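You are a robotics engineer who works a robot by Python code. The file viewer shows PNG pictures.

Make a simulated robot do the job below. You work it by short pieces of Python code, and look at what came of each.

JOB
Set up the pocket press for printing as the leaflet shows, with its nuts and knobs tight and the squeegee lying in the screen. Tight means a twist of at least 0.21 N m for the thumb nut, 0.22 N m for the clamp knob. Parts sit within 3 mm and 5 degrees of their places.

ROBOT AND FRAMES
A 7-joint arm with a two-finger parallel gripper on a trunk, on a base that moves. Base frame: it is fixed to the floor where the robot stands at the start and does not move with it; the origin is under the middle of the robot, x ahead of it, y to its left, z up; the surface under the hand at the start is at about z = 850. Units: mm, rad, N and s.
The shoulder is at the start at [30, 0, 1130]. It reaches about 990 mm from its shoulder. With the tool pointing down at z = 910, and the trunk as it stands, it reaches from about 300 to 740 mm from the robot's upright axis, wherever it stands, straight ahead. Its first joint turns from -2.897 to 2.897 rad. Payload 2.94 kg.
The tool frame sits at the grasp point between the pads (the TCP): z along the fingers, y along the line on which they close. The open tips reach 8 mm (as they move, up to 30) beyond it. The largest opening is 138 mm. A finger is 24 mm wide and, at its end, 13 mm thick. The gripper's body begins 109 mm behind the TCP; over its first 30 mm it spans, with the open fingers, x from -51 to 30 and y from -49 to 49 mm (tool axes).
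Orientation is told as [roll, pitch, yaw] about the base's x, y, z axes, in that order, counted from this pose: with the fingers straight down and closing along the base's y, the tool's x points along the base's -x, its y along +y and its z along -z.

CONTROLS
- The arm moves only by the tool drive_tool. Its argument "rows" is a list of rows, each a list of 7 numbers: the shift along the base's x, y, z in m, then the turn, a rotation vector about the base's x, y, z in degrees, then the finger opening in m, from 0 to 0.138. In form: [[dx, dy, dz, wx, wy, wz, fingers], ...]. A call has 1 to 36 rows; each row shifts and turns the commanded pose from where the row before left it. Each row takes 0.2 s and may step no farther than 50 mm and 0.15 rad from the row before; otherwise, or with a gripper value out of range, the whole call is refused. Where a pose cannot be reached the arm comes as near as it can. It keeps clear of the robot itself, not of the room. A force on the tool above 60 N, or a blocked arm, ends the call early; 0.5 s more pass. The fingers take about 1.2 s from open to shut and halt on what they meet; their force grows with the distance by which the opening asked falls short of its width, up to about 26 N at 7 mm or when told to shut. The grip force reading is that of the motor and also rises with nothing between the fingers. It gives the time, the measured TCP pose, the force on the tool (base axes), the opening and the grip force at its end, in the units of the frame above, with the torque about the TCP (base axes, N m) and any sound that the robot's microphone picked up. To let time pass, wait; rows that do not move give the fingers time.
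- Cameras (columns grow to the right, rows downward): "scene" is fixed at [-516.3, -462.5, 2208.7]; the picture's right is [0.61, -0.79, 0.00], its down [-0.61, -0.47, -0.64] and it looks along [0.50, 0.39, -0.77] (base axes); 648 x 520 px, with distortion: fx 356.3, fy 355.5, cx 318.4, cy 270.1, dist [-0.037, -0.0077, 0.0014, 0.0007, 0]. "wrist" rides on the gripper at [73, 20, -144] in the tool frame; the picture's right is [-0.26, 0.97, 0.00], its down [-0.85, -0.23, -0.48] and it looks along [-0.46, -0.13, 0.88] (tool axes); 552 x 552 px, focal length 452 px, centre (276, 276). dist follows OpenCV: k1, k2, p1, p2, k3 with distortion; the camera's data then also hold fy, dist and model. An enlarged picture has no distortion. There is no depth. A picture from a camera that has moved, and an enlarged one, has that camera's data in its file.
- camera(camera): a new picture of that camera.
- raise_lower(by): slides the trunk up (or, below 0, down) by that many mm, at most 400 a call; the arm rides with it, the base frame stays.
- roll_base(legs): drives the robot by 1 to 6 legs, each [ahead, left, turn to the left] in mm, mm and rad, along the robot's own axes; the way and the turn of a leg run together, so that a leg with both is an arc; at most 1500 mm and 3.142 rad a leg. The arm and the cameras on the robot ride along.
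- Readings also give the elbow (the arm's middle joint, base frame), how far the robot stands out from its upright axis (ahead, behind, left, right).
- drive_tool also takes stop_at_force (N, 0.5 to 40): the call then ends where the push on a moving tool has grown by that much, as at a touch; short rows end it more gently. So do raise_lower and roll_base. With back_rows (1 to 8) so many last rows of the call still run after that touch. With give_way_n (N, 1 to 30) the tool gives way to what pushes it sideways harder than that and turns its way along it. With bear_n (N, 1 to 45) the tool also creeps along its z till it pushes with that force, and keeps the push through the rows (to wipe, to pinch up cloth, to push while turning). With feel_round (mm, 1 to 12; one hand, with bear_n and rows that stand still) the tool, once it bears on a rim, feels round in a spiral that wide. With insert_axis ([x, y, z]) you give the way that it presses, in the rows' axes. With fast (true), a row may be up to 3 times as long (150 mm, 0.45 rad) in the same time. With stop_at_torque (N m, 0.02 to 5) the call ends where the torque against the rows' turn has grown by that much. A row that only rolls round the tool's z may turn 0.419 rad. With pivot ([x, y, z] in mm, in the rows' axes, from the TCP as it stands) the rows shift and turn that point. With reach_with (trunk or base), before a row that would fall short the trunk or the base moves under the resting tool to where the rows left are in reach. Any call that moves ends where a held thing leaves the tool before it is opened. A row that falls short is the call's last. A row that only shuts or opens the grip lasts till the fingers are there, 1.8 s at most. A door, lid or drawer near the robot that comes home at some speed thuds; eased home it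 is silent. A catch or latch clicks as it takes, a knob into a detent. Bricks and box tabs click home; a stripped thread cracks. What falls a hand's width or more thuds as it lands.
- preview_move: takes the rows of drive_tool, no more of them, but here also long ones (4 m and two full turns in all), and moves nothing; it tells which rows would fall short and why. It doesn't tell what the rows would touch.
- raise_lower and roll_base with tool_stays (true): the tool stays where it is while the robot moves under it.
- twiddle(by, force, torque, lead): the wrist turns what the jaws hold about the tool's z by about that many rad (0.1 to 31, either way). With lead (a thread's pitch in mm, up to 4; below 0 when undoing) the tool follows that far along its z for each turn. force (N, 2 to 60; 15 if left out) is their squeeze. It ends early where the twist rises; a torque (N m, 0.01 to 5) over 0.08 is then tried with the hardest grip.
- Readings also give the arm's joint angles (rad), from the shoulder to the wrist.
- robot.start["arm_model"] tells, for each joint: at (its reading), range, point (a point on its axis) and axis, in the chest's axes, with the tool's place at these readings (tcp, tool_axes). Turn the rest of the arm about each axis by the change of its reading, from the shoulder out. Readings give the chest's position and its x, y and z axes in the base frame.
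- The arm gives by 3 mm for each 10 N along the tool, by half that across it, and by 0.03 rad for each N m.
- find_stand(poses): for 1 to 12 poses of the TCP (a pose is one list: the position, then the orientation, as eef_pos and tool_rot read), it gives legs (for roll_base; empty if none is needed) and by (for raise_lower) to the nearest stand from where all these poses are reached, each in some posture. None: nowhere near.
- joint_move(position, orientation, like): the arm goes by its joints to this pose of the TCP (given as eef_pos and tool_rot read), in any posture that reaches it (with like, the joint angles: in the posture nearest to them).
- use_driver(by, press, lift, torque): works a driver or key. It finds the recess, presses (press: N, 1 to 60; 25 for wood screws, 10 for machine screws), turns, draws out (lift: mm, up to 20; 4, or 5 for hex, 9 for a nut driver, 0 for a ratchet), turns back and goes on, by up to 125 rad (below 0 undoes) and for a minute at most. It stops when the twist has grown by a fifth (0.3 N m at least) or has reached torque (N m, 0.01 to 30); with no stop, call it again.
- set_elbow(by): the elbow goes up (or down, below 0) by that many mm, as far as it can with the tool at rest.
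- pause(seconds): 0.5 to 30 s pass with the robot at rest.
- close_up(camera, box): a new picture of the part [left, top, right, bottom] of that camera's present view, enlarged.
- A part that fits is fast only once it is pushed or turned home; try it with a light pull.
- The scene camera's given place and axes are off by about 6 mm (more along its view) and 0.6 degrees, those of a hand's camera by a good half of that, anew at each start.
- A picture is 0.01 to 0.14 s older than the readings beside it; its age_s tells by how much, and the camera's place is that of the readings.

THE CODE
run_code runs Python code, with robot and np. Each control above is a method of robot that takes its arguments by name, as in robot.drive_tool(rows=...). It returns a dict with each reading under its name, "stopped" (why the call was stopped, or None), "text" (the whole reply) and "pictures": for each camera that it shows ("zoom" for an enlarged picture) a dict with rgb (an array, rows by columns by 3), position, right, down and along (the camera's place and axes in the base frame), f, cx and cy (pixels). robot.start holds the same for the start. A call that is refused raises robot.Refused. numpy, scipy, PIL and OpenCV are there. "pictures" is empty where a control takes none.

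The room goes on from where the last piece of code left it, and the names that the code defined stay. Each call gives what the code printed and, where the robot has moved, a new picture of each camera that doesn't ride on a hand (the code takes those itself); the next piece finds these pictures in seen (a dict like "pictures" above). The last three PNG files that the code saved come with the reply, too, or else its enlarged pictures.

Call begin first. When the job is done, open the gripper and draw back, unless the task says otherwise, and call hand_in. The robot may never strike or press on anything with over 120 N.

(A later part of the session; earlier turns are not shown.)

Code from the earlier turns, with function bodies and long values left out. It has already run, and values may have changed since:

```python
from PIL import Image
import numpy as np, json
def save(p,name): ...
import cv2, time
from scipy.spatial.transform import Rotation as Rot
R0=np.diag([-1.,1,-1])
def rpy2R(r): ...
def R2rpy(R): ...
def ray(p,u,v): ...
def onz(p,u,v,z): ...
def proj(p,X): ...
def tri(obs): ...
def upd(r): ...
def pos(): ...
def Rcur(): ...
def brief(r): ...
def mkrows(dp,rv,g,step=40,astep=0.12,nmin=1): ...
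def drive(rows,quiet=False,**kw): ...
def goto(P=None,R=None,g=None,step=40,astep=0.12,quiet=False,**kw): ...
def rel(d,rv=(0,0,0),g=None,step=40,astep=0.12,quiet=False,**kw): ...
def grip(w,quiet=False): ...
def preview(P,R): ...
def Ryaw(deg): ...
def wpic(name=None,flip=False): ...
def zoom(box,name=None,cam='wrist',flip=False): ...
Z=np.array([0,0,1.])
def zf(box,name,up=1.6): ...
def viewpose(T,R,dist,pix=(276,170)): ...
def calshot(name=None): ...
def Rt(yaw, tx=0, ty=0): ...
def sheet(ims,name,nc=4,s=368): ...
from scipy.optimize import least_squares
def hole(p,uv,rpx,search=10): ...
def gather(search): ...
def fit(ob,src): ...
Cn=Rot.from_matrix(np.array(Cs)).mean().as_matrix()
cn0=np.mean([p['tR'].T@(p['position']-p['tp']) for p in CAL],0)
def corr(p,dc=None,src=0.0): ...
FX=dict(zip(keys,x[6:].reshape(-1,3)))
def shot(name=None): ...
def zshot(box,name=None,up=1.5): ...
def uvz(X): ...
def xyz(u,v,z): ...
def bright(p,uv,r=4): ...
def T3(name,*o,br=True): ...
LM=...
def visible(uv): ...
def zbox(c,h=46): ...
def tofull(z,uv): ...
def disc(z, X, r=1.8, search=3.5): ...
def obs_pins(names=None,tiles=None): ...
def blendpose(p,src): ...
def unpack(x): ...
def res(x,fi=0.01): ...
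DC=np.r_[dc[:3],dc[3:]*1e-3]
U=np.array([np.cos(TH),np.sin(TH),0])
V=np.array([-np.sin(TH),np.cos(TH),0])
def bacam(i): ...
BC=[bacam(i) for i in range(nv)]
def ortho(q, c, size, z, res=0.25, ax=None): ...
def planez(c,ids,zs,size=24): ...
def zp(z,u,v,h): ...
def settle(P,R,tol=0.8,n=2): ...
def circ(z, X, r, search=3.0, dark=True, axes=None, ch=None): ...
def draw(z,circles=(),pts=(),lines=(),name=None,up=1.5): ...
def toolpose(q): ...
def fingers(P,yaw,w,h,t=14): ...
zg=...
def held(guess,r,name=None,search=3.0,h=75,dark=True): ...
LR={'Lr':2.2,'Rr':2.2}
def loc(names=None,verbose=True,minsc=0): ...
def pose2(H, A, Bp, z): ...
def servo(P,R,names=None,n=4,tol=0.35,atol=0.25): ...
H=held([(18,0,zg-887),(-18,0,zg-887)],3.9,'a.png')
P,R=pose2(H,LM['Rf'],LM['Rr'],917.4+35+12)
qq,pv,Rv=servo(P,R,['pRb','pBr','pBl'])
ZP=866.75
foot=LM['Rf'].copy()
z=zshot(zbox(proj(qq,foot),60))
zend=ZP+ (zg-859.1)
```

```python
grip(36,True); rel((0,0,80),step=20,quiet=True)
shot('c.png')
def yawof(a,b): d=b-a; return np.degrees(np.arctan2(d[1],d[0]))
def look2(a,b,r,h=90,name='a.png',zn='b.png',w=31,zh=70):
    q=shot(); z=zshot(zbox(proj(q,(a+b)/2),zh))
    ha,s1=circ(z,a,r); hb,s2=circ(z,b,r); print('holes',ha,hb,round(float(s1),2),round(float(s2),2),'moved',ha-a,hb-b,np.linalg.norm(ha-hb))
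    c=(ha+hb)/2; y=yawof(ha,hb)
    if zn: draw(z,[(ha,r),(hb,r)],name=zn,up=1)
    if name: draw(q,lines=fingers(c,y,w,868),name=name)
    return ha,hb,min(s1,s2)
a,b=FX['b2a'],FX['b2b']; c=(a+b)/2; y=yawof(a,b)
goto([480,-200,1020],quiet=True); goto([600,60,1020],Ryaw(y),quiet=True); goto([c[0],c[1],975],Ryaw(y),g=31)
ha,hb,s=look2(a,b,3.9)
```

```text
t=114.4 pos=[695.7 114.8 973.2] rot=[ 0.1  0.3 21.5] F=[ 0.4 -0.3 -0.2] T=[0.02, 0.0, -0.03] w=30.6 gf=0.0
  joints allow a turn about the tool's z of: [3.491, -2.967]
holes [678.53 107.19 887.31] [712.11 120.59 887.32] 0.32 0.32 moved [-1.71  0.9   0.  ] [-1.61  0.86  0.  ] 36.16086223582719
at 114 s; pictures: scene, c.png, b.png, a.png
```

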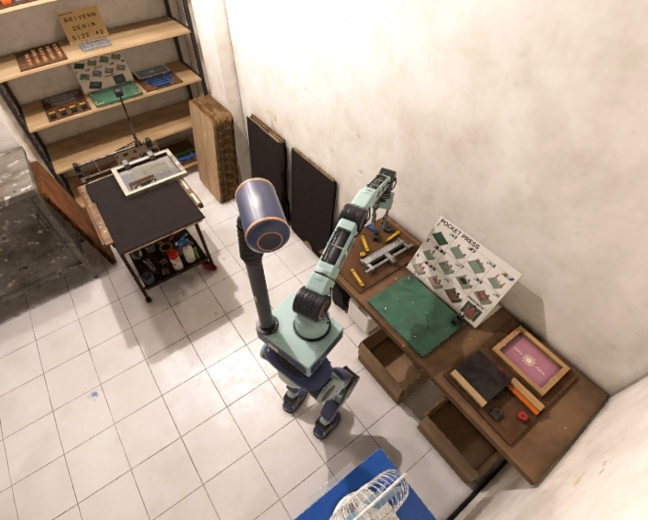

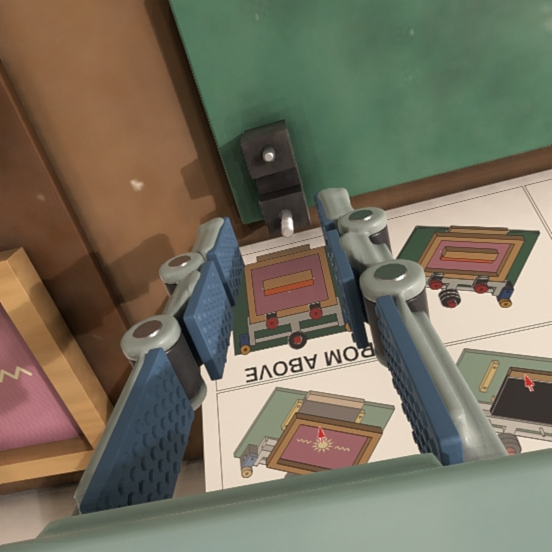

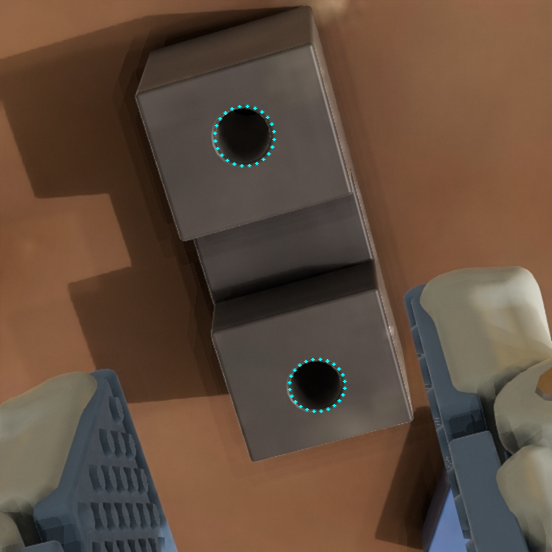

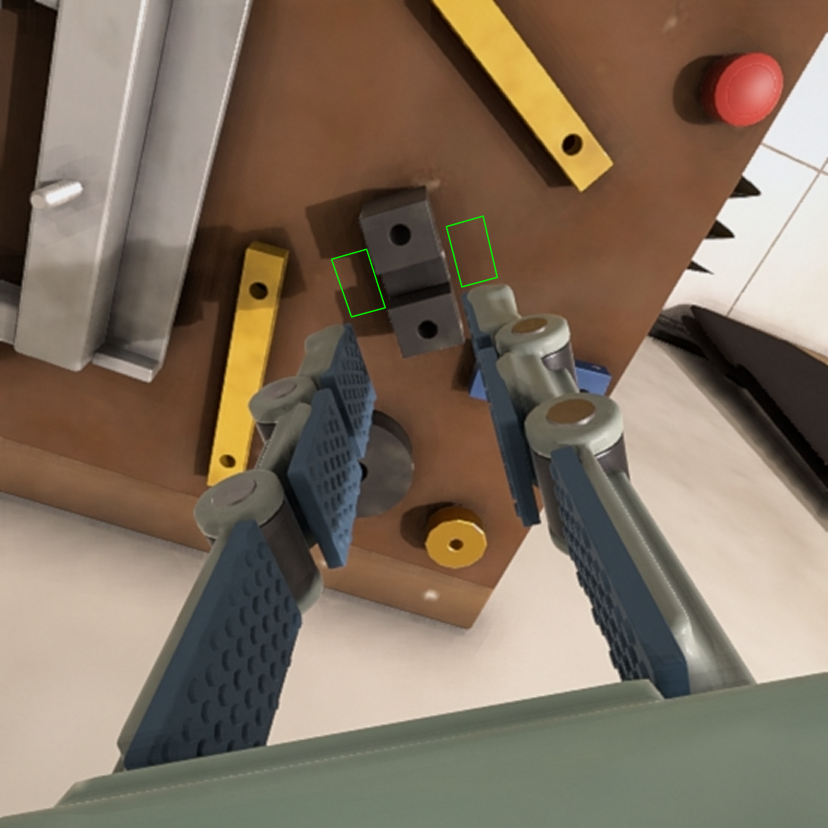

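```python
def pick2(ha,hb,r,w,zgrip,zover,lift=60,zh=90,off=0,yaw_add=0):
    global zg
    c=(ha+hb)/2; y=yawof(ha,hb); R=Ryaw(y+yaw_add); d=(hb-ha)/np.linalg.norm(hb-ha)
    P=c+d*off; P[2]=zover
    goto(P,R,g=w,step=20,quiet=True); settle(P,R)
    q=shot(); z=zshot(zbox(proj(q,c),zh))
    a2,s1=circ(z,ha,r); b2,s2=circ(z,hb,r); print('recheck',a2-ha,b2-hb,s1,s2)
    if max(s1,s2)<0.15 or min(np.linalg.norm(a2-ha),np.linalg.norm(b2-hb))>2.2:
        draw(z,[(ha,r),(hb,r)],name='a.png'); print('NOT THERE'); return False
    P[2]=zgrip
    r_=goto(P,R,step=5,stop_at_force=4,quiet=True)
    if r_['stopped']: shot('a.png'); return False
    grip(0); zg=pos()[2]
    rel((0,0,lift),step=15); return True
if pick2(ha,hb,3.9,34,895,928):
    H=held([(18,0,zg-887.3),(-18,0,zg-887.3)],3.9,'a.png')
    P,R=pose2(H,LM['Lf'],LM['Lr'],917.4+(zg-859.1)+10); print(P,np.degrees(R2rpy(R)))
    goto(pos()+[0,0,40],quiet=True); goto([560,0,1000],R,quiet=True); goto(P+[0,0,35],R,quiet=True); goto(P,R,step=15)
    qq,pv,Rv=servo(P,R,['pLb','pBl'],n=2)
    foot=LM['Lf'].copy(); foot[2]=ZP
    z=zshot(zbox(proj(qq,foot),60)); draw(z,[(foot,3)],name='b.png',up=1); save(qq,'c.png')
```

```text
recheck [1.18 0.42 0.  ] [ 1.03 -0.03  0.  ] 0.18440452 0.29243356
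t=119.1 pos=[695.  113.2 893.3] rot=[-0.2 -0.2 21.8] F=[ 0.9 -0.1 -0.7] T=[-0.02, 0.0, 0.0] w=24.2 gf=25.9
  mean force: [0.03, -0.01, -0.11] | joints allow a turn about the tool's z of: [3.491, -2.967]
t=120.4 pos=[697.1 112.  956.5] rot=[-0.1 -0.2 21.8] F=[-0.6 -0.4 -0.9] T=[0.02, 0.02, 0.01] w=24.2 gf=26.1
  joints allow a turn about the tool's z of: [3.491, -2.967]
  held [18.    0.45  6.  ] 0.25
  held [-18.08   0.48   6.  ] 0.3
[ 560.05 -165.42  961.6 ] [  0.    0.  -15.4]
t=125.0 pos=[ 559.2 -165.5  963.9] rot=[  0.2   0.4 -15.6] F=[-0.8  0.1 -2.5] T=[-0.03, 0.03, -0.01] w=24.2 gf=26.1
  joints allow a turn about the tool's z of: [3.665, -3.665]
  loc [ 0.05 -0.17  0.07 -0.12  0.02  0.13] {'pBl': (0.0, 53)}
err [ 0.91 -0.34 -2.5 ] [-0.37 -0.34  0.19]
  loc [ 0.2  -0.23  0.07 -0.14 -0.05  0.22] {'pBl': (0.0, 52)}
err [ 0.5  -0.4   0.22] [ 0.05 -0.11  0.18]
at 126 s; pictures: scene, a.png, b.png, c.png
```

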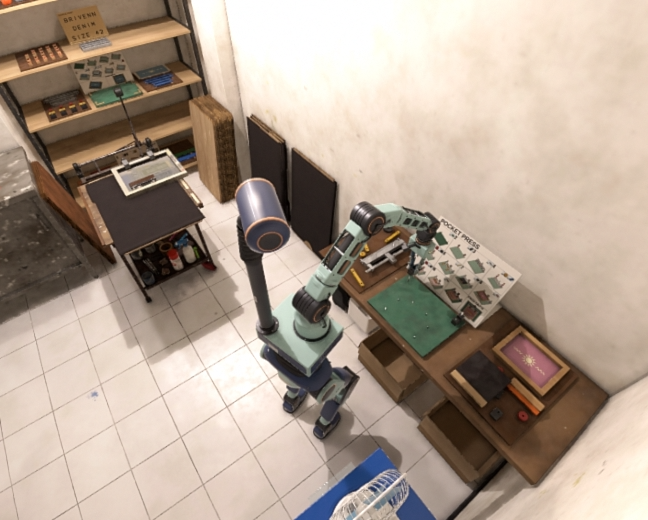

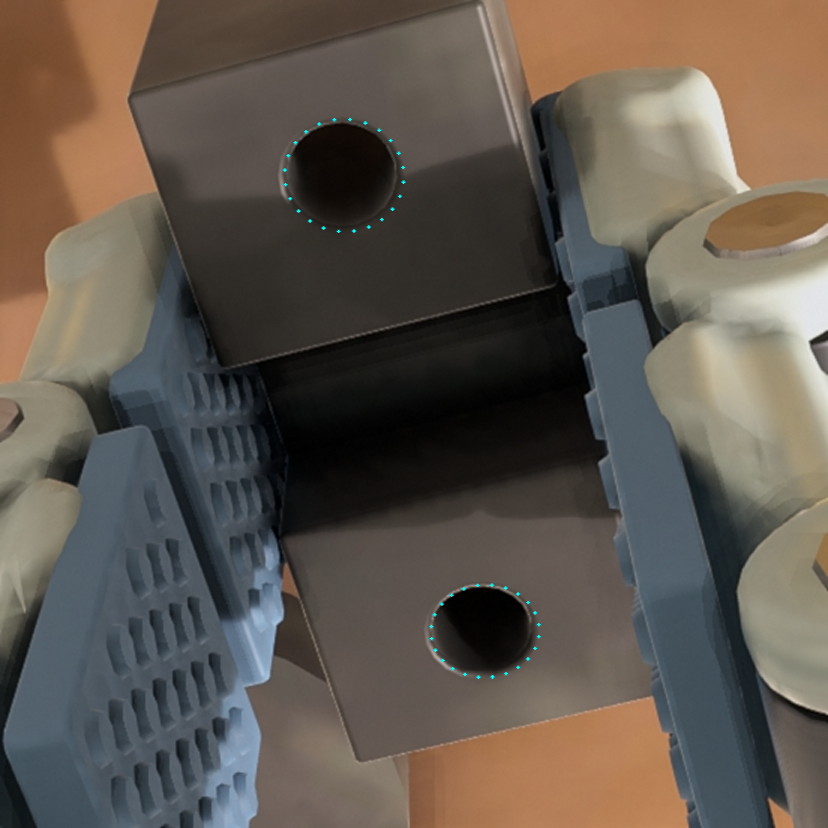

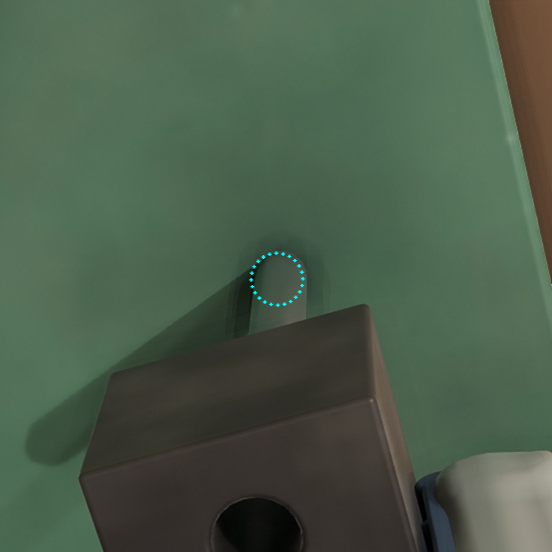

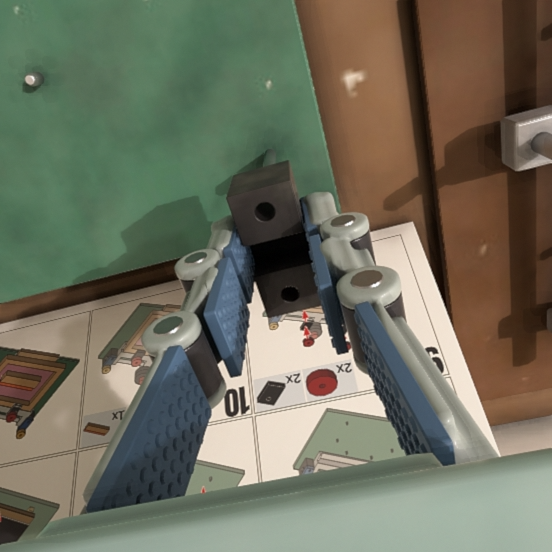

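```python
def lower_to(zend,extra=2.0,F=5,step=3):
    r=rel((0,0,zend-extra-pos()[2]),step=step,stop_at_force=F,quiet=True)
    if not r['stopped']: brief(r)
    print('height over seat',pos()[2]-zend); return pos()[2]-zend
rel((0.4,-0.3,0),quiet=True)
e=lower_to(ZP+zg-859.1)
shot('a.png')
if e<1.5:
    grip(36,True); rel((0,0,90),step=20,quiet=True)
    goto(xyz(540,165,1060),Rt(0,0,8),g=138); HV=[shot('b.png')]
    goto(xyz(585,150,1050),Rt(75,0,0)); HV.append(shot('c.png'))
```

```text
t=130.8 pos=[ 560.  -165.3  900.5] rot=[ -0.1  -0.2 -15.6] F=[-1.   0.2 -0.6] T=[-0.01, -0.07, 0.01] w=24.2 gf=26.0
  STOPPED: stopped in row 21: the force on the tool changed by as much as was asked; the commanded pose now lies on the row's line, as far along as the tool got
  joints allow a turn about the tool's z of: [3.665, -3.665] | stopped in row 21: the force on the tool changed by as much as was asked; the commanded pose now lies on the row's line, as far along as the tool got
height over seat -0.4499999999999318
t=134.4 pos=[ 563.4   13.9 1058.4] rot=[-0.1  7.9  0.5] F=[-0.7 -0.4  0.3] T=[0.0, 0.03, -0.02] w=137.8 gf=0.1
  joints allow a turn about the tool's z of: [3.491, -3.665]
t=137.1 pos=[ 607.3  -12.2 1053. ] rot=[-0.1  0.1 75.1] F=[-1.  -0.6  0.1] T=[-0.02, -0.01, 0.0] w=137.8 gf=0.0
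  joints allow a turn about the tool's z of: [4.712, -1.92]
at 137 s; pictures: scene, a.png, b.png, c.png
```

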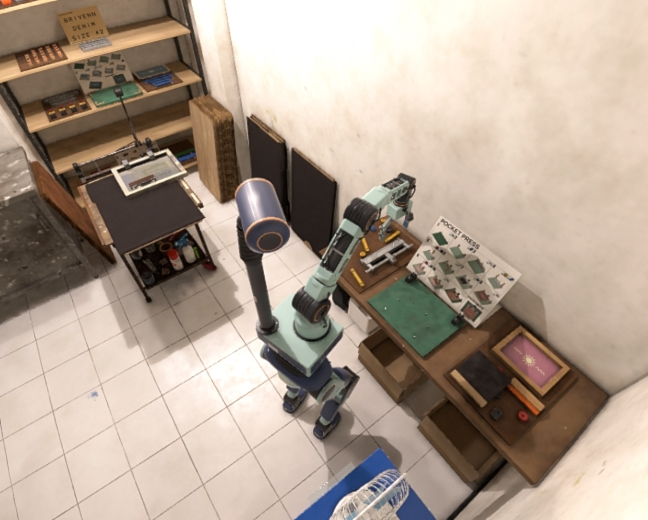

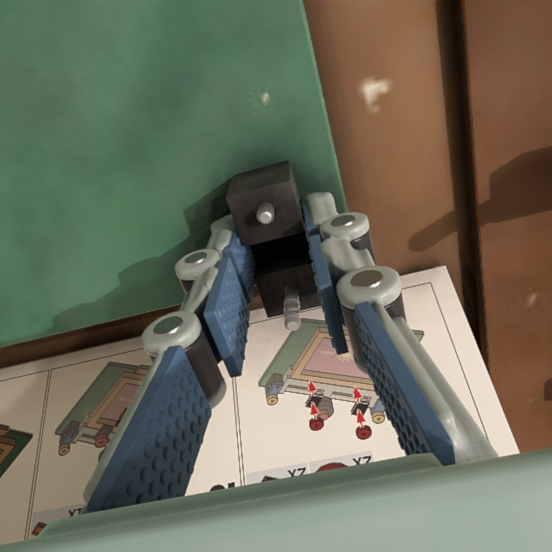

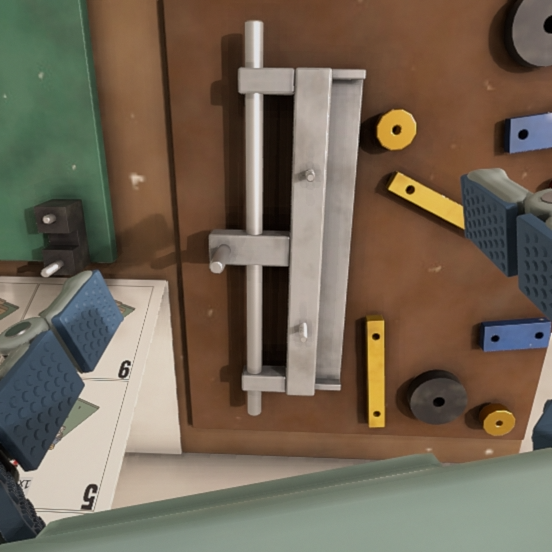

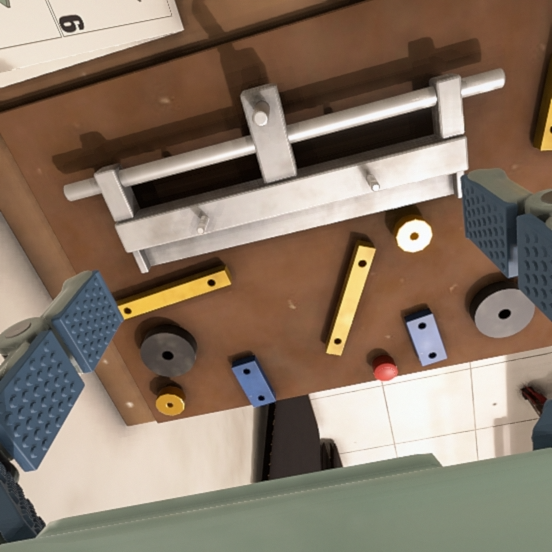

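```python
hz1=zshot([50,60,290,300],'a.png',up=1.8); hz2=zshot([280,20,520,260],'b.png',up=1.8)
zoom([355,228,420,280],'c.png',cam='scene')
```

```text
at 137 s; pictures: a.png, b.png, c.png
```

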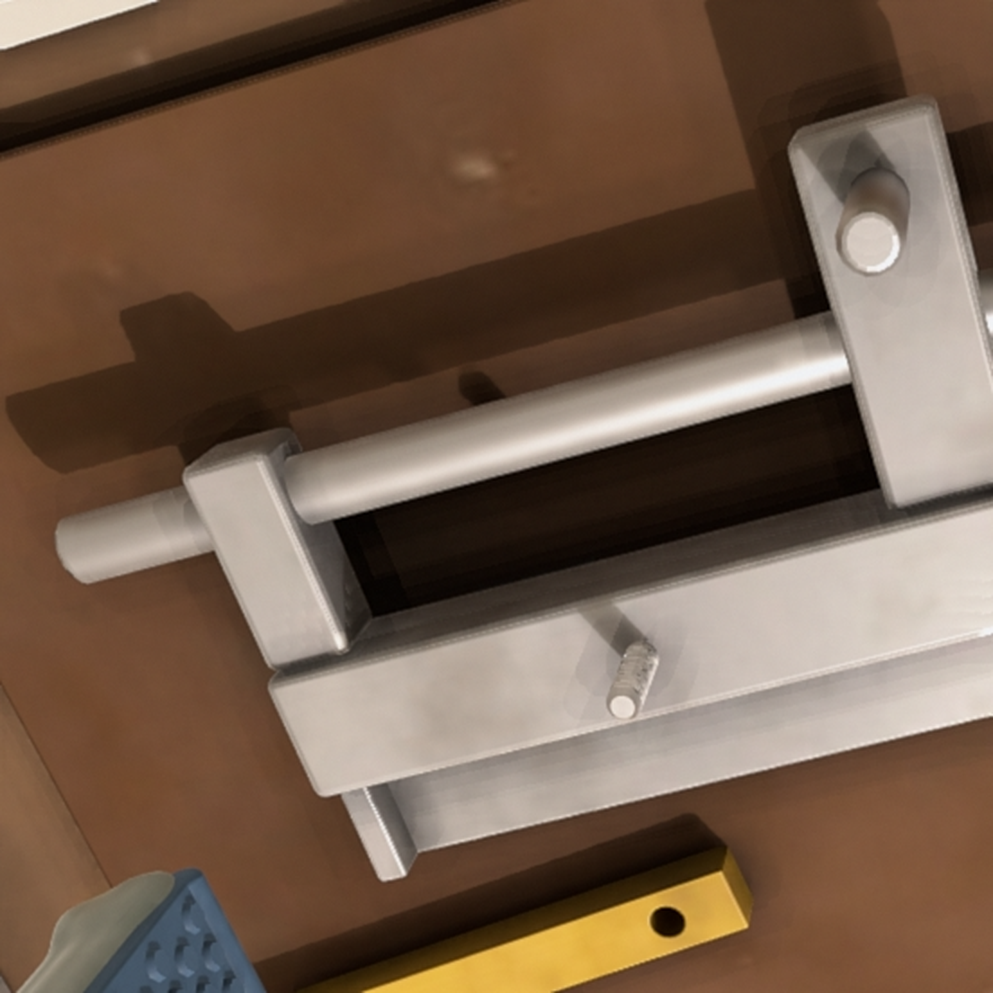

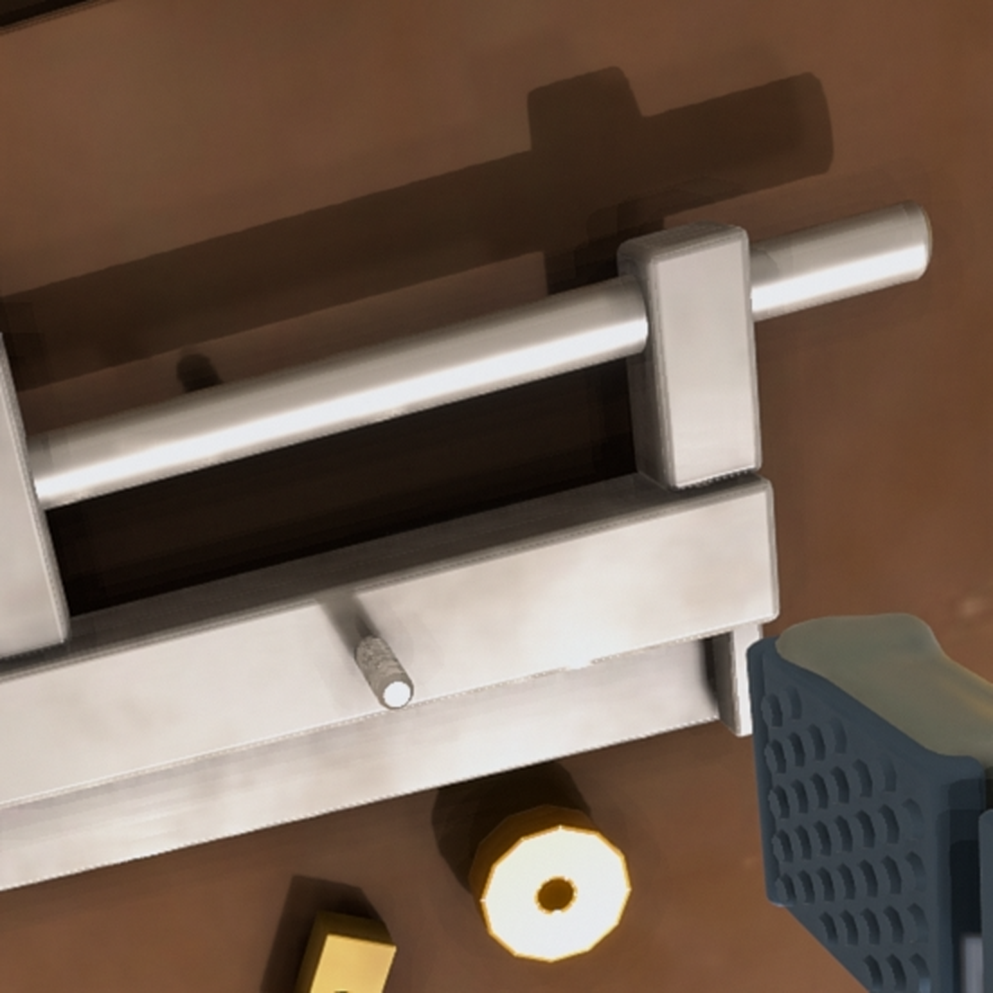

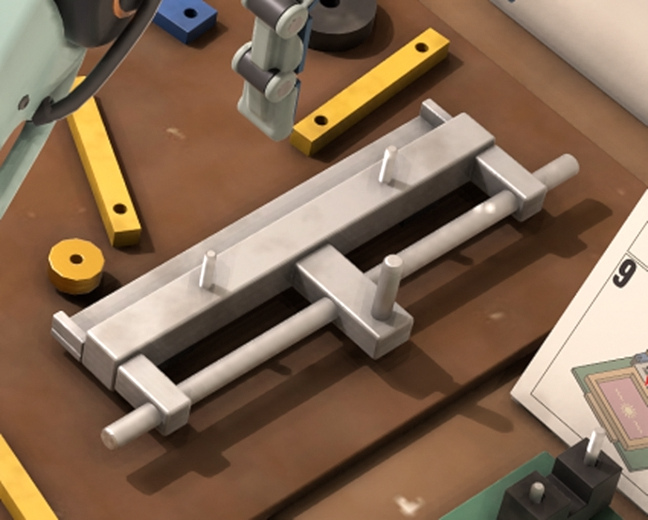

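```python
goto(xyz(590,190,1060),Rt(-15,0,0),quiet=True)
goto(xyz(590,215,1050),Rt(-90,0,0)); HV.append(shot('c.png'))
hz3=zshot([30,110,290,370],'a.png',up=1.8); hz4=zshot([240,110,500,370],'b.png',up=1.8)
```

```text
t=143.1 pos=[ 625.2   47.4 1050.2] rot=[  0.1  -0.3 -89.8] F=[-0.6 -0.4 -0.2] T=[-0.02, 0.01, 0.01] w=137.8 gf=0.1
  joints allow a turn about the tool's z of: [1.745, -4.887]
at 143 s; pictures: scene, c.png, a.png, b.png
```

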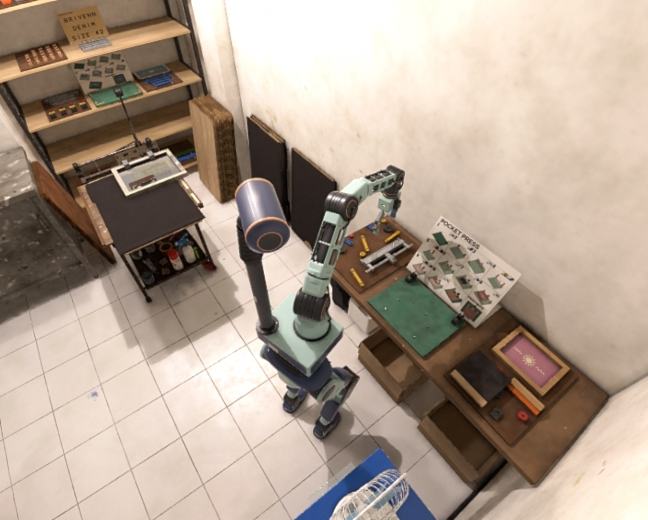

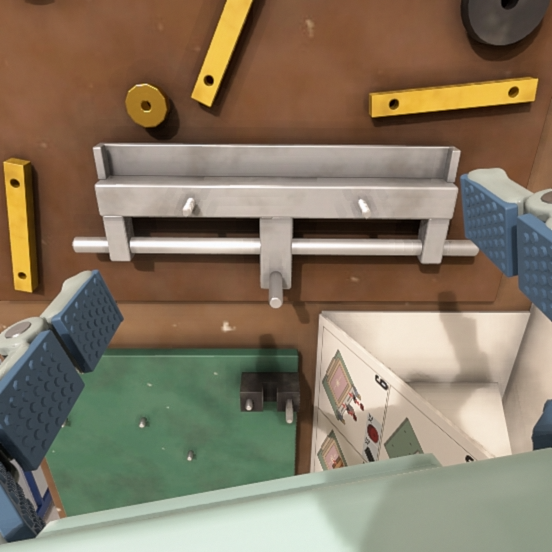

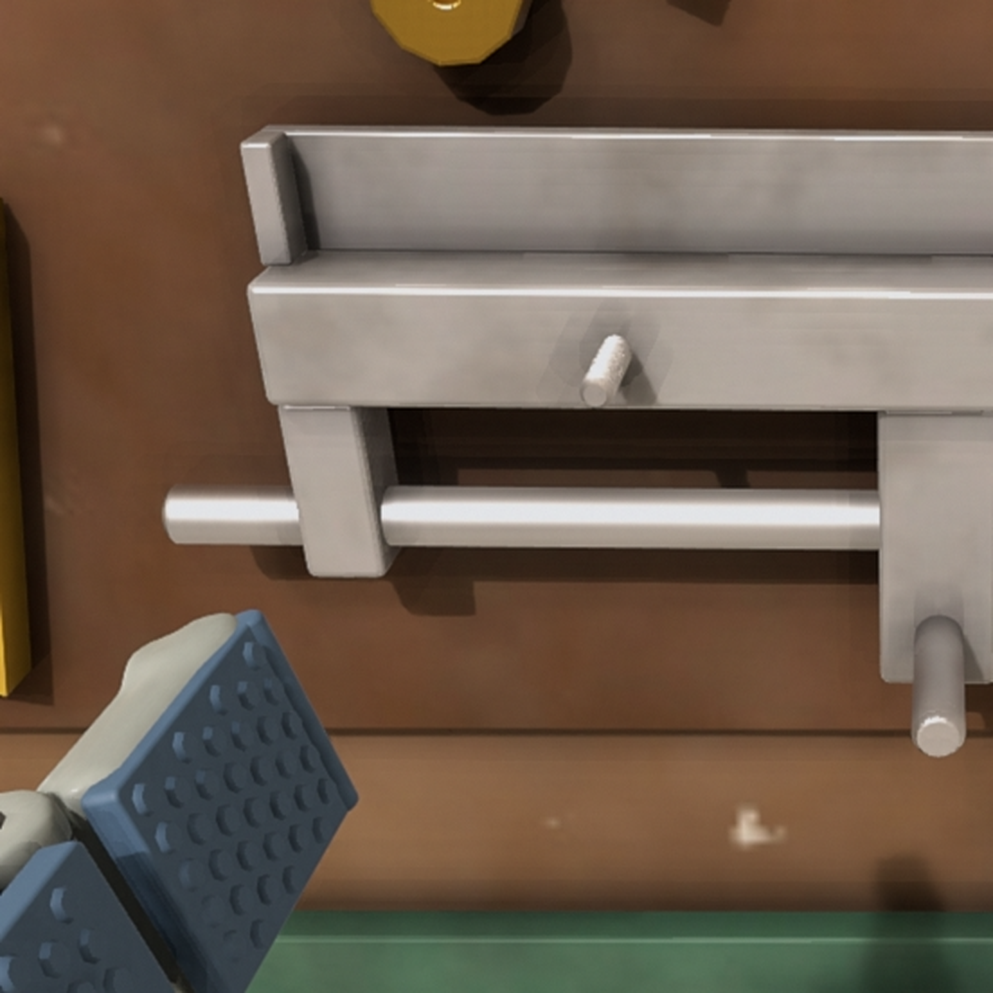

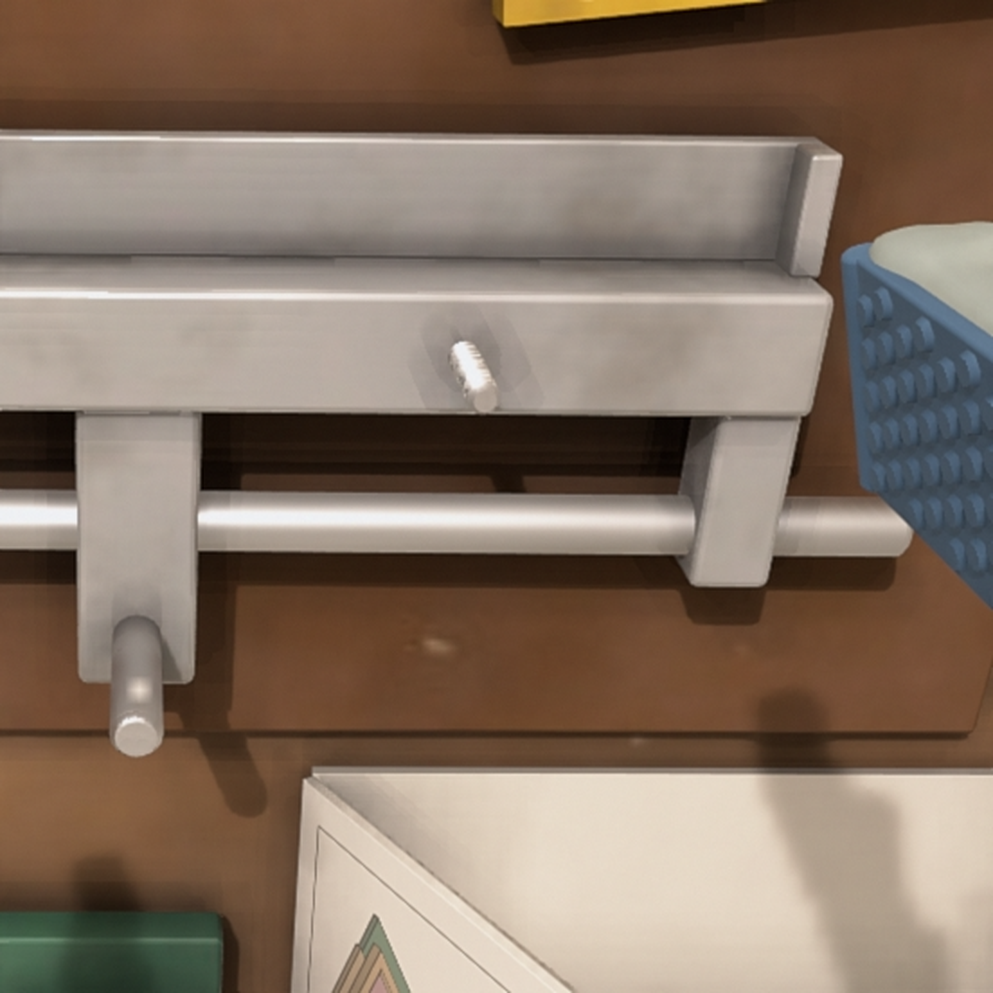

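```python
def tz(*o): return tri([(z,u/z['up'],v/z['up']) for z,u,v in o])
HP={}
for k,o in dict(post=[(hz1,871,240),(hz3,938,736),(hz4,136,736)],studFar=[(hz1,622,706),(hz4,485,399)],studNear=[(hz2,397,692),(hz3,596,393)],
 barFrontFar=[(hz1,320,796),(hz4,832,300)],barBackFar=[(hz1,271,682),(hz4,810,414)],barFrontNear=[(hz2,778,618),(hz3,249,290)],barBackNear=[(hz2,772,484),(hz3,268,403)],
 armFarOut=[(hz1,186,478),(hz4,767,585)],armFarIn=[(hz1,268,456),(hz4,692,585)],armNearOut=[(hz2,747,234),(hz3,309,575)],armNearIn=[(hz2,650,256),(hz3,383,576)],
 tailFar=[(hz1,790,146),(hz4,194,682)],tailNear=[(hz1,936,108),(hz4,80,682)],cheekFarOut=[(hz1,381,881),(hz4,842,156)],cheekFarIn=[(hz1,407,876),(hz4,812,154)],cheekNearIn=[(hz2,738,736),(hz3,272,144)],
 ledgeFar=[(hz1,418,852),(hz4,797,143)],ledgeNear=[(hz2,718,720),(hz3,288,133)],axFar=[(hz1,67,552),(hz4,906,528)],axNear=[(hz2,924,240),(hz3,168,514)]).items():
    HP[k],e=tz(*o)
hy=HP['studFar']-HP['studNear']; hy[2]=0; hy/=np.linalg.norm(hy); hx=np.cross(hy,Z); ho=(HP['studFar']+HP['studNear'])/2; ho[2]=0
print(hx,hy,ho,np.degrees(np.arctan2(hx[1],hx[0])))
for k,P_ in HP.items(): print(k,np.array([(P_-ho)@hx,(P_-ho)@hy,P_[2]]))
```

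```text
[-0.27 -0.96  0.  ] [ 0.96 -0.27  0.  ] [616.98  15.85   0.  ] -105.94764131270966
post [ 61.94  -0.21 928.85]
studFar [  0.    59.96 916.9 ]
studNear [ -0.   -59.96 916.67]
barFrontFar [-11.01 125.6  894.46]
barBackFar [ 11.44 125.96 893.34]
barFrontNear [ -10.99 -125.38  895.42]
barBackNear [  10.97 -125.99  894.83]
armFarOut [ 48.61 125.28 891.61]
armFarIn [ 48.63 110.22 891.85]
armNearOut [  48.64 -125.6   891.75]
armNearIn [  49.13 -111.24  891.  ]
tailFar [ 72.89  11.6  890.51]
tailNear [ 72.54 -11.86 891.5 ]
cheekFarOut [-34.49 126.28 884.35]
cheekFarIn [-34.76 120.95 884.27]
cheekNearIn [ -34.55 -120.9   884.53]
ledgeFar [-34.51 121.32 874.63]
ledgeNear [ -34.48 -120.68  875.71]
axFar [ 40.16 155.17 882.67]
axNear [  39.37 -154.96  883.5 ]
at 143 s; pictures: none, as the robot has not moved
```

```python
def reach(w): return 29.7-(59-np.sqrt(59**2-(w/2-23)**2))
yh=np.degrees(np.arctan2(hy[1],hy[0])); Rh=Ryaw(yh); Ph=ho+hx*31
goto([600,20,1040],Ryaw(-50),quiet=True)
goto(Ph+[0,0,975],Rh,g=96); settle(Ph+[0,0,975],Rh)
q=shot()
def H3(x,y,z): return ho+hx*x+hy*y+Z*z
draw(q,[(H3(62,0,928.9),4),(H3(0,-60,916.8),2.2),(H3(0,60,916.8),2.2)],lines=fingers(Ph,yh,96,885),name='a.png')
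```

```text
t=146.1 pos=[608.2 -15.9 975.7] rot=[  0.    0.  -15.6] F=[-0.2 -0.5  0.7] T=[0.04, 0.0, 0.02] w=95.4 gf=0.1
  joints allow a turn about the tool's z of: [3.316, -3.84]
at 147 s; pictures: scene, a.png
```

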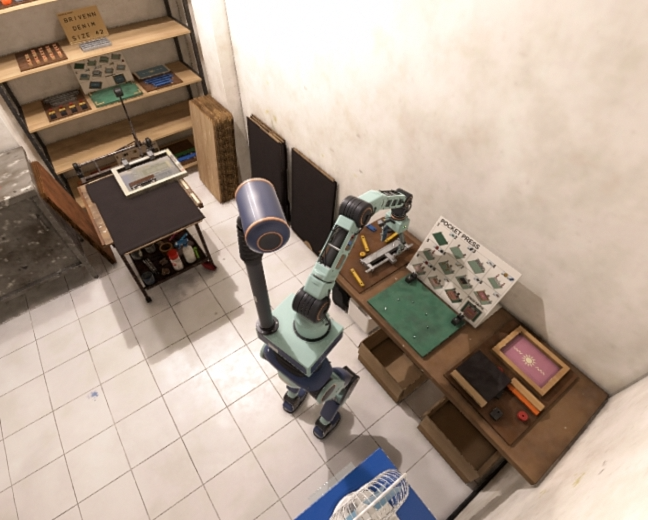

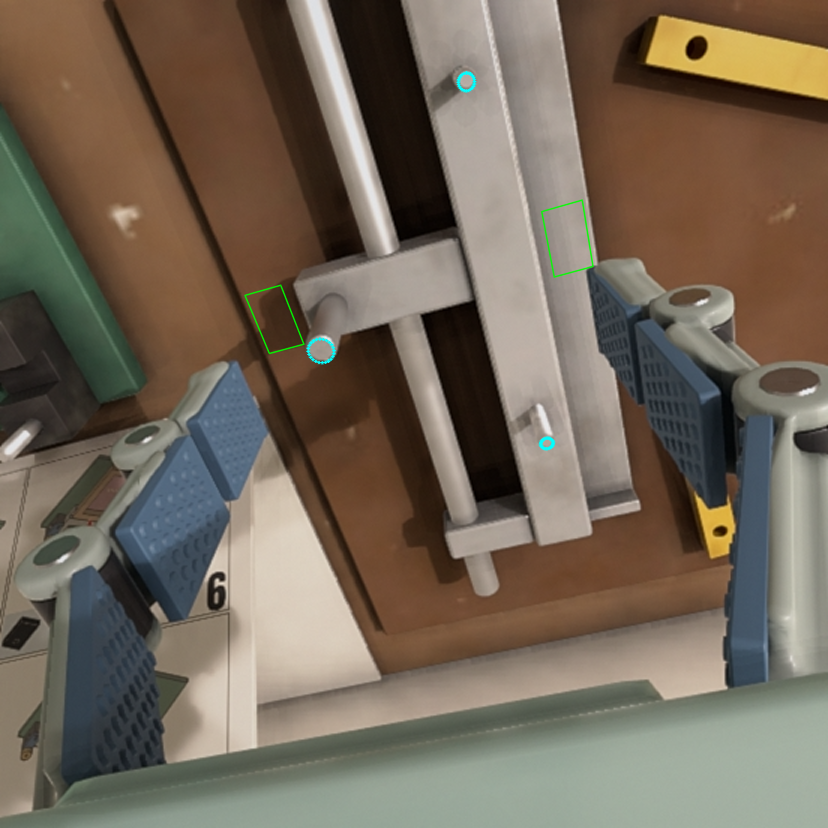

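```python
goto(Ph+[0,0,935],Rh,step=15,quiet=True)
q=shot(); draw(q,[(H3(62,0,928.9),4),(H3(0,-60,916.8),2.2),(H3(0,60,916.8),2.2)],name='a.png',up=1)
z=zshot(zbox(proj(q,H3(62,0,928.9)))); uv,scv,s=disc(z,H3(62,0,928.9),r=3.9); dd=onz(z,*uv,928.9)-H3(62,0,928.9); print(dd,scv)
if scv>15 and np.linalg.norm(dd)<2:
    r=goto(Ph+[0,0,905.5],Rh,step=5,stop_at_force=4)
    if not r['stopped']:
        grip(0); zg=pos()[2]; qg=shot('b.png')
        rel((0,0,12),step=4); r=upd(robot.pause(seconds=1)); brief(r); shot('c.png')
```

```text
[-0.31  0.39  0.  ] 23.812077
t=149.8 pos=[609.  -12.9 905.1] rot=[  0.    0.1 -16.2] F=[ 0.   0.2 -0.6] T=[0.01, 0.0, 0.03] w=95.4 gf=0.1
  joints allow a turn about the tool's z of: [3.316, -3.84]
t=150.9 pos=[609.6 -13.2 906.5] rot=[ -0.2  -0.1 -16.2] F=[-1.6 -3.5  0.7] T=[0.04, 0.16, 0.02] w=85.9 gf=26.0
  mean force: [-0.64, -1.6, 0.23] | joints allow a turn about the tool's z of: [3.316, -3.84]
t=152.0 pos=[609.3 -12.5 917.2] rot=[ -0.6   0.1 -16. ] F=[ 1.4 -0.1 -8.9] T=[-0.16, 0.05, -0.02] w=85.9 gf=26.1
  joints allow a turn about the tool's z of: [3.316, -3.84]
t=153.0 pos=[609.9 -11.9 917.9] rot=[ -0.3  -0.1 -16.2] F=[-0.7  0.2 -9.3] T=[-0.18, 0.04, 0.0] w=85.9 gf=25.7
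  mean force: [0.03, -0.09, -9.16]
at 153 s; pictures: scene, a.png, b.png, c.png
```

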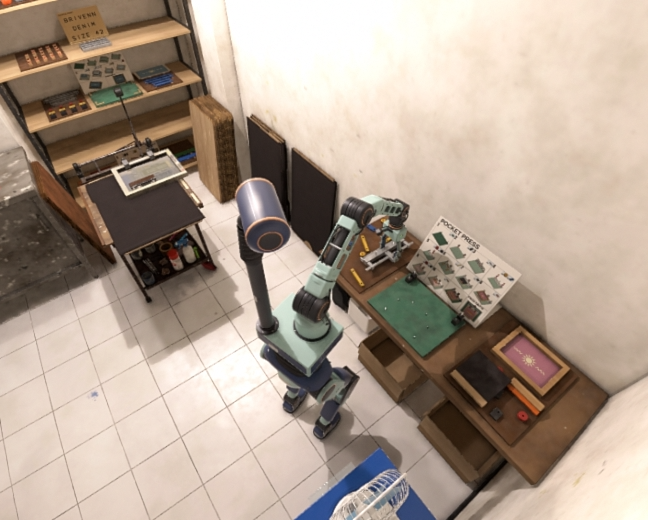

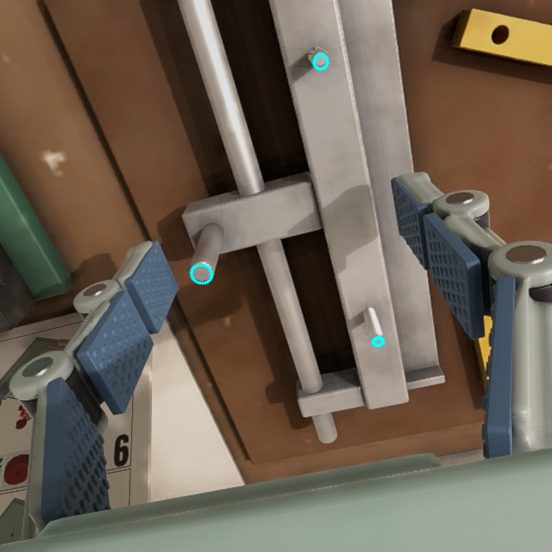

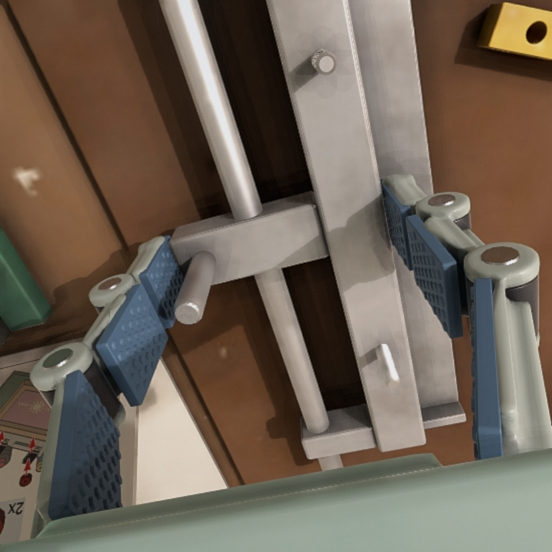

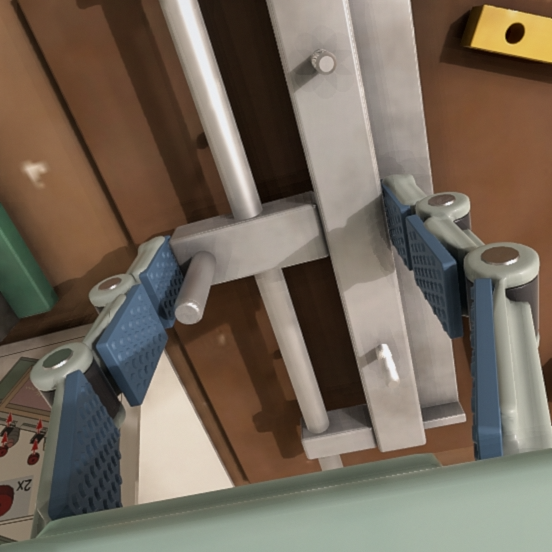

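```python
HM={'post':np.array([62,0,928.9-883]),'sN':np.array([0,-60,916.8-883]),'sF':np.array([0,60,916.8-883])}  # hinge frame, z from the axle
HR={'post':3.9,'sN':2.2,'sF':2.2}
Pt,Rt_=toolpose(qg); Rw=np.array([hx,hy,Z]).T
Hin=[Rt_.T@(H3(0,0,883)-Pt),Rt_.T@Rw]
def hinge_in_hand(name=None):
    q=shot(); Pt,Rt_=toolpose(q); o={}; tl=[]
    for k in HM:
        Xw=Pt+Rt_@(Hin[0]+Hin[1]@HM[k]); z=zshot(zbox(proj(q,Xw))); uv,scv,s=disc(z,Xw,r=HR[k],search=2.5); o[k]=tofull(z,uv)
        im=z['rgb'].copy(); cv2.circle(im,(int(uv[0]),int(uv[1])),3,(255,0,0),-1); tl.append(im)
    def rs(x):
        Rr=Rot.from_rotvec(x[3:]*1e-3).as_matrix()@Hin[1]
        return np.concatenate([(proj(q,Pt+Rt_@(Hin[0]+x[:3]+Rr@HM[k]))-o[k])/0.3 for k in HM]+[x[:3]/np.array([1.5,1.5,0.7]),x[3:]/8])
    s=least_squares(rs,np.zeros(6)); print('hinge shift',s.x,s.fun[:6])
    if name: sheet(tl,name,nc=3,s=300)
    return Hin[0]+s.x[:3],Rot.from_rotvec(s.x[3:]*1e-3).as_matrix()@Hin[1]
rel((0,0,75),step=15)
hp,hR=hinge_in_hand('a.png'); print(hp,hR)
zoom([345,205,435,285],'b.png',cam='scene'); shot('c.png')
```

```text
t=154.4 pos=[609.9 -13.2 992.9] rot=[ -0.3  -0.1 -16.2] F=[  0.3   0.2 -10.3] T=[-0.21, 0.07, -0.02] w=85.9 gf=26.1
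  joints allow a turn about the tool's z of: [3.316, -3.84]
hinge shift [-0.19  0.74 -0.38 18.39 -7.07  0.21] [-2.75 -0.77  0.77  1.52  2.17 -1.3 ]
[ 0.5  31.   23.06] [[-0.   -1.    0.01]
 [-1.    0.    0.01]
 [-0.01 -0.01 -1.  ]]
at 154 s; pictures: scene, a.png, b.png, c.png
```

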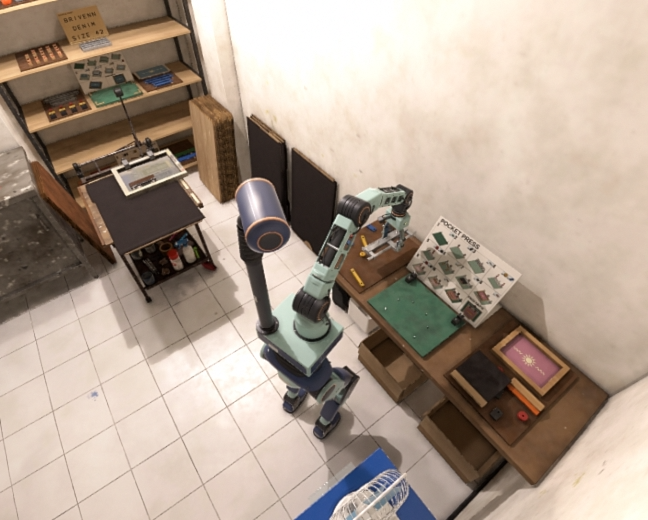

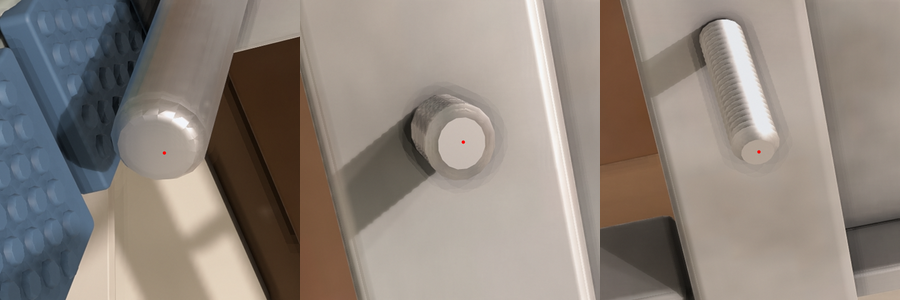

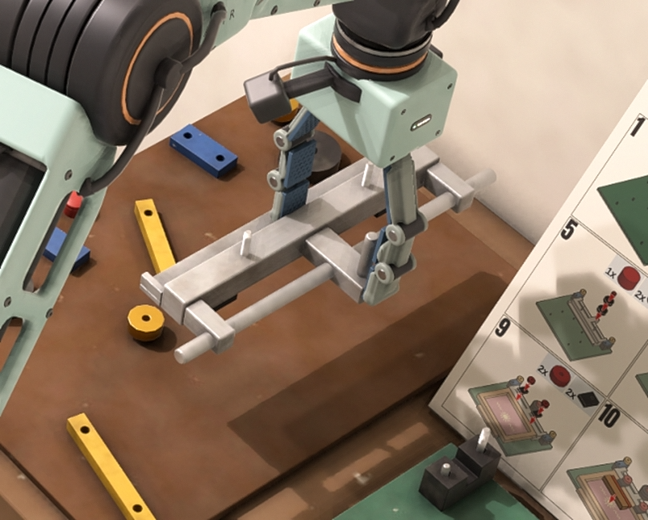

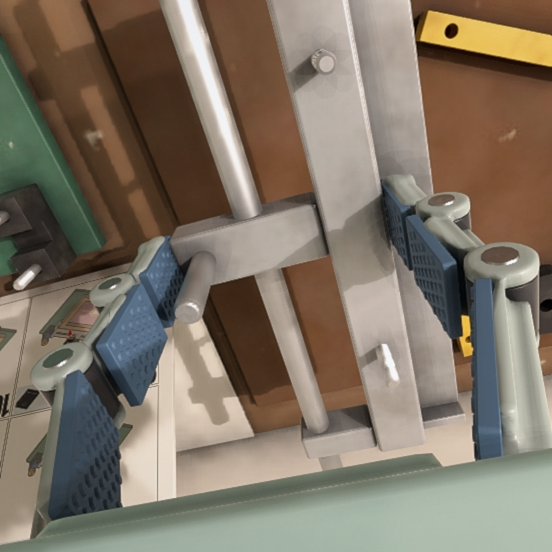

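```python
Rw=np.array([U,V,Z]).T
Rp=Rw@hR.T
e=R2rpy(Rp); print(np.degrees(e))
# keep tilt about the axle at zero
Rp=rpy2R([0,e[1]*0.7,e[2]])
AX=xyz(583.9,-148.6,886.75)
axin=hp+hR@np.array([39.8,0,0]); Pp=AX-Rp@axin; print(Pp,uvz(Pp),axin)
goto(xyz(470,100,1000),step=25,quiet=True)
goto(xyz(460,-100,1000),Rp,step=25,astep=0.1,quiet=True)
goto(Pp+[0,0,70],Rp,step=20); settle(Pp+[0,0,70],Rp)
shot('a.png'); zoom([385,255,485,345],'b.png',cam='scene')
```

```text
[ 0.81  0.36 74.18]
[ 514.11 -297.28  909.25] [ 575.11 -148.12  909.25] [ 0.35 -8.79 22.5 ]
t=161.6 pos=[ 513.2 -300.2  979.7] rot=[ 0.1  0.3 74.6] F=[-0.5  0.2 -9.9] T=[-0.1, -0.2, 0.04] w=85.9 gf=25.8
  joints allow a turn about the tool's z of: [5.411, -1.745]
at 163 s; pictures: scene, a.png, b.png
```

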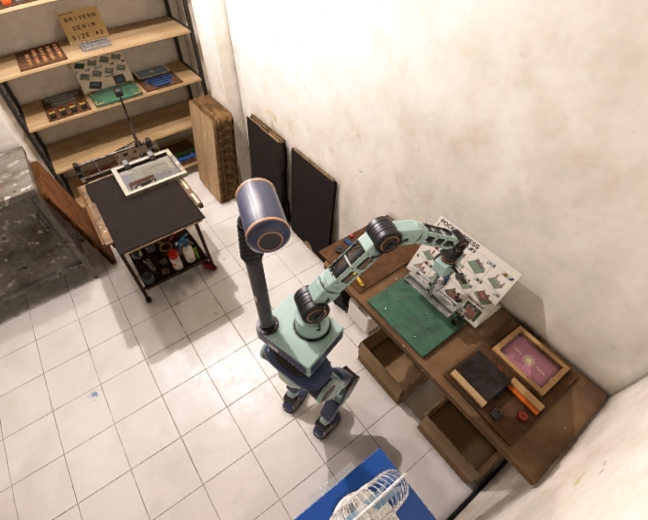

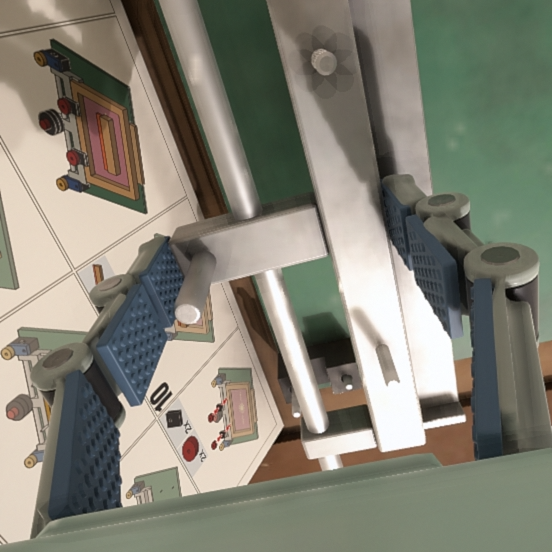

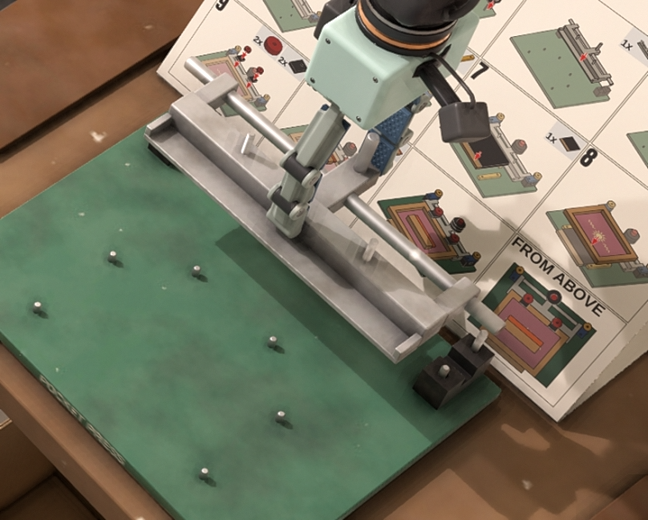

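```python
pts=np.array([[619.16,-107.23,859.8],[638.6,-225.12,939.73],[615.53,-322.15,937.69],[570.83,-311.41,863.25]])
def mkplane(o,n):
    n=n/np.linalg.norm(n); a=np.cross(Z,n); a/=np.linalg.norm(a); b=np.cross(n,a); return o,a,b,n   # a: right as read, b: up the slope
c0=pts.mean(0); n0=np.linalg.svd(pts-c0)[2][2]; n0*=np.sign(n0[2])
PL=mkplane(pts[3],n0); print(PL)
LRES=0.5; LA=(-215,215); LB=(-5,200)
def plgrid(PL):
    ga,gb=np.meshgrid(np.arange(LA[0],LA[1],LRES),np.arange(LB[1],LB[0],-LRES))
    return PL[0]+ga[...,None]*PL[1]+gb[...,None]*PL[2]
def plpt(PL,xy): return PL[0]+(LA[0]+xy[:,:1]*LRES)*PL[1]+(LB[1]-xy[:,1:]*LRES)*PL[2]
MASK=np.full((552,552),255,np.uint8); cv2.fillPoly(MASK,[np.array([[0,515],[435,445],[552,445],[552,552],[0,552]])],0)
MASKO=MASK.copy(); cv2.fillPoly(MASKO,[np.array([[0,310],[95,262],[130,320],[90,410],[40,520],[0,520]]),np.array([[455,165],[552,165],[552,330],[470,270]])],0)
def rectify(q,PL,mask=MASK):
    G=plgrid(PL); uv=proj(q,G.reshape(-1,3)).reshape(*G.shape[:2],2).astype(np.float32)-.5
    ok=((G-q['position'])@q['along'])>20; uv[~ok]=-10
    return cv2.remap(q['rgb'],uv[...,0],uv[...,1],cv2.INTER_CUBIC),cv2.remap(mask,uv[...,0],uv[...,1],cv2.INTER_NEAREST)
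ims=[rectify(BC[i],PL,MASKO) for i in range(14,24)]
out=Image.new('RGB',(3*430,4*205))
for i,(im,m) in enumerate(ims): out.paste(Image.fromarray(im*(m[...,None]>0)).resize((430,205)),((i%3)*430,(i//3)*205))
out.save('a.png')
```

```text
(array([ 570.83, -311.41,  863.25]), array([-0.24, -0.97,  0.  ]), array([ 0.5 , -0.12,  0.86]), array([-0.83,  0.2 ,  0.51]))
at 163 s; pictures: a.png
```

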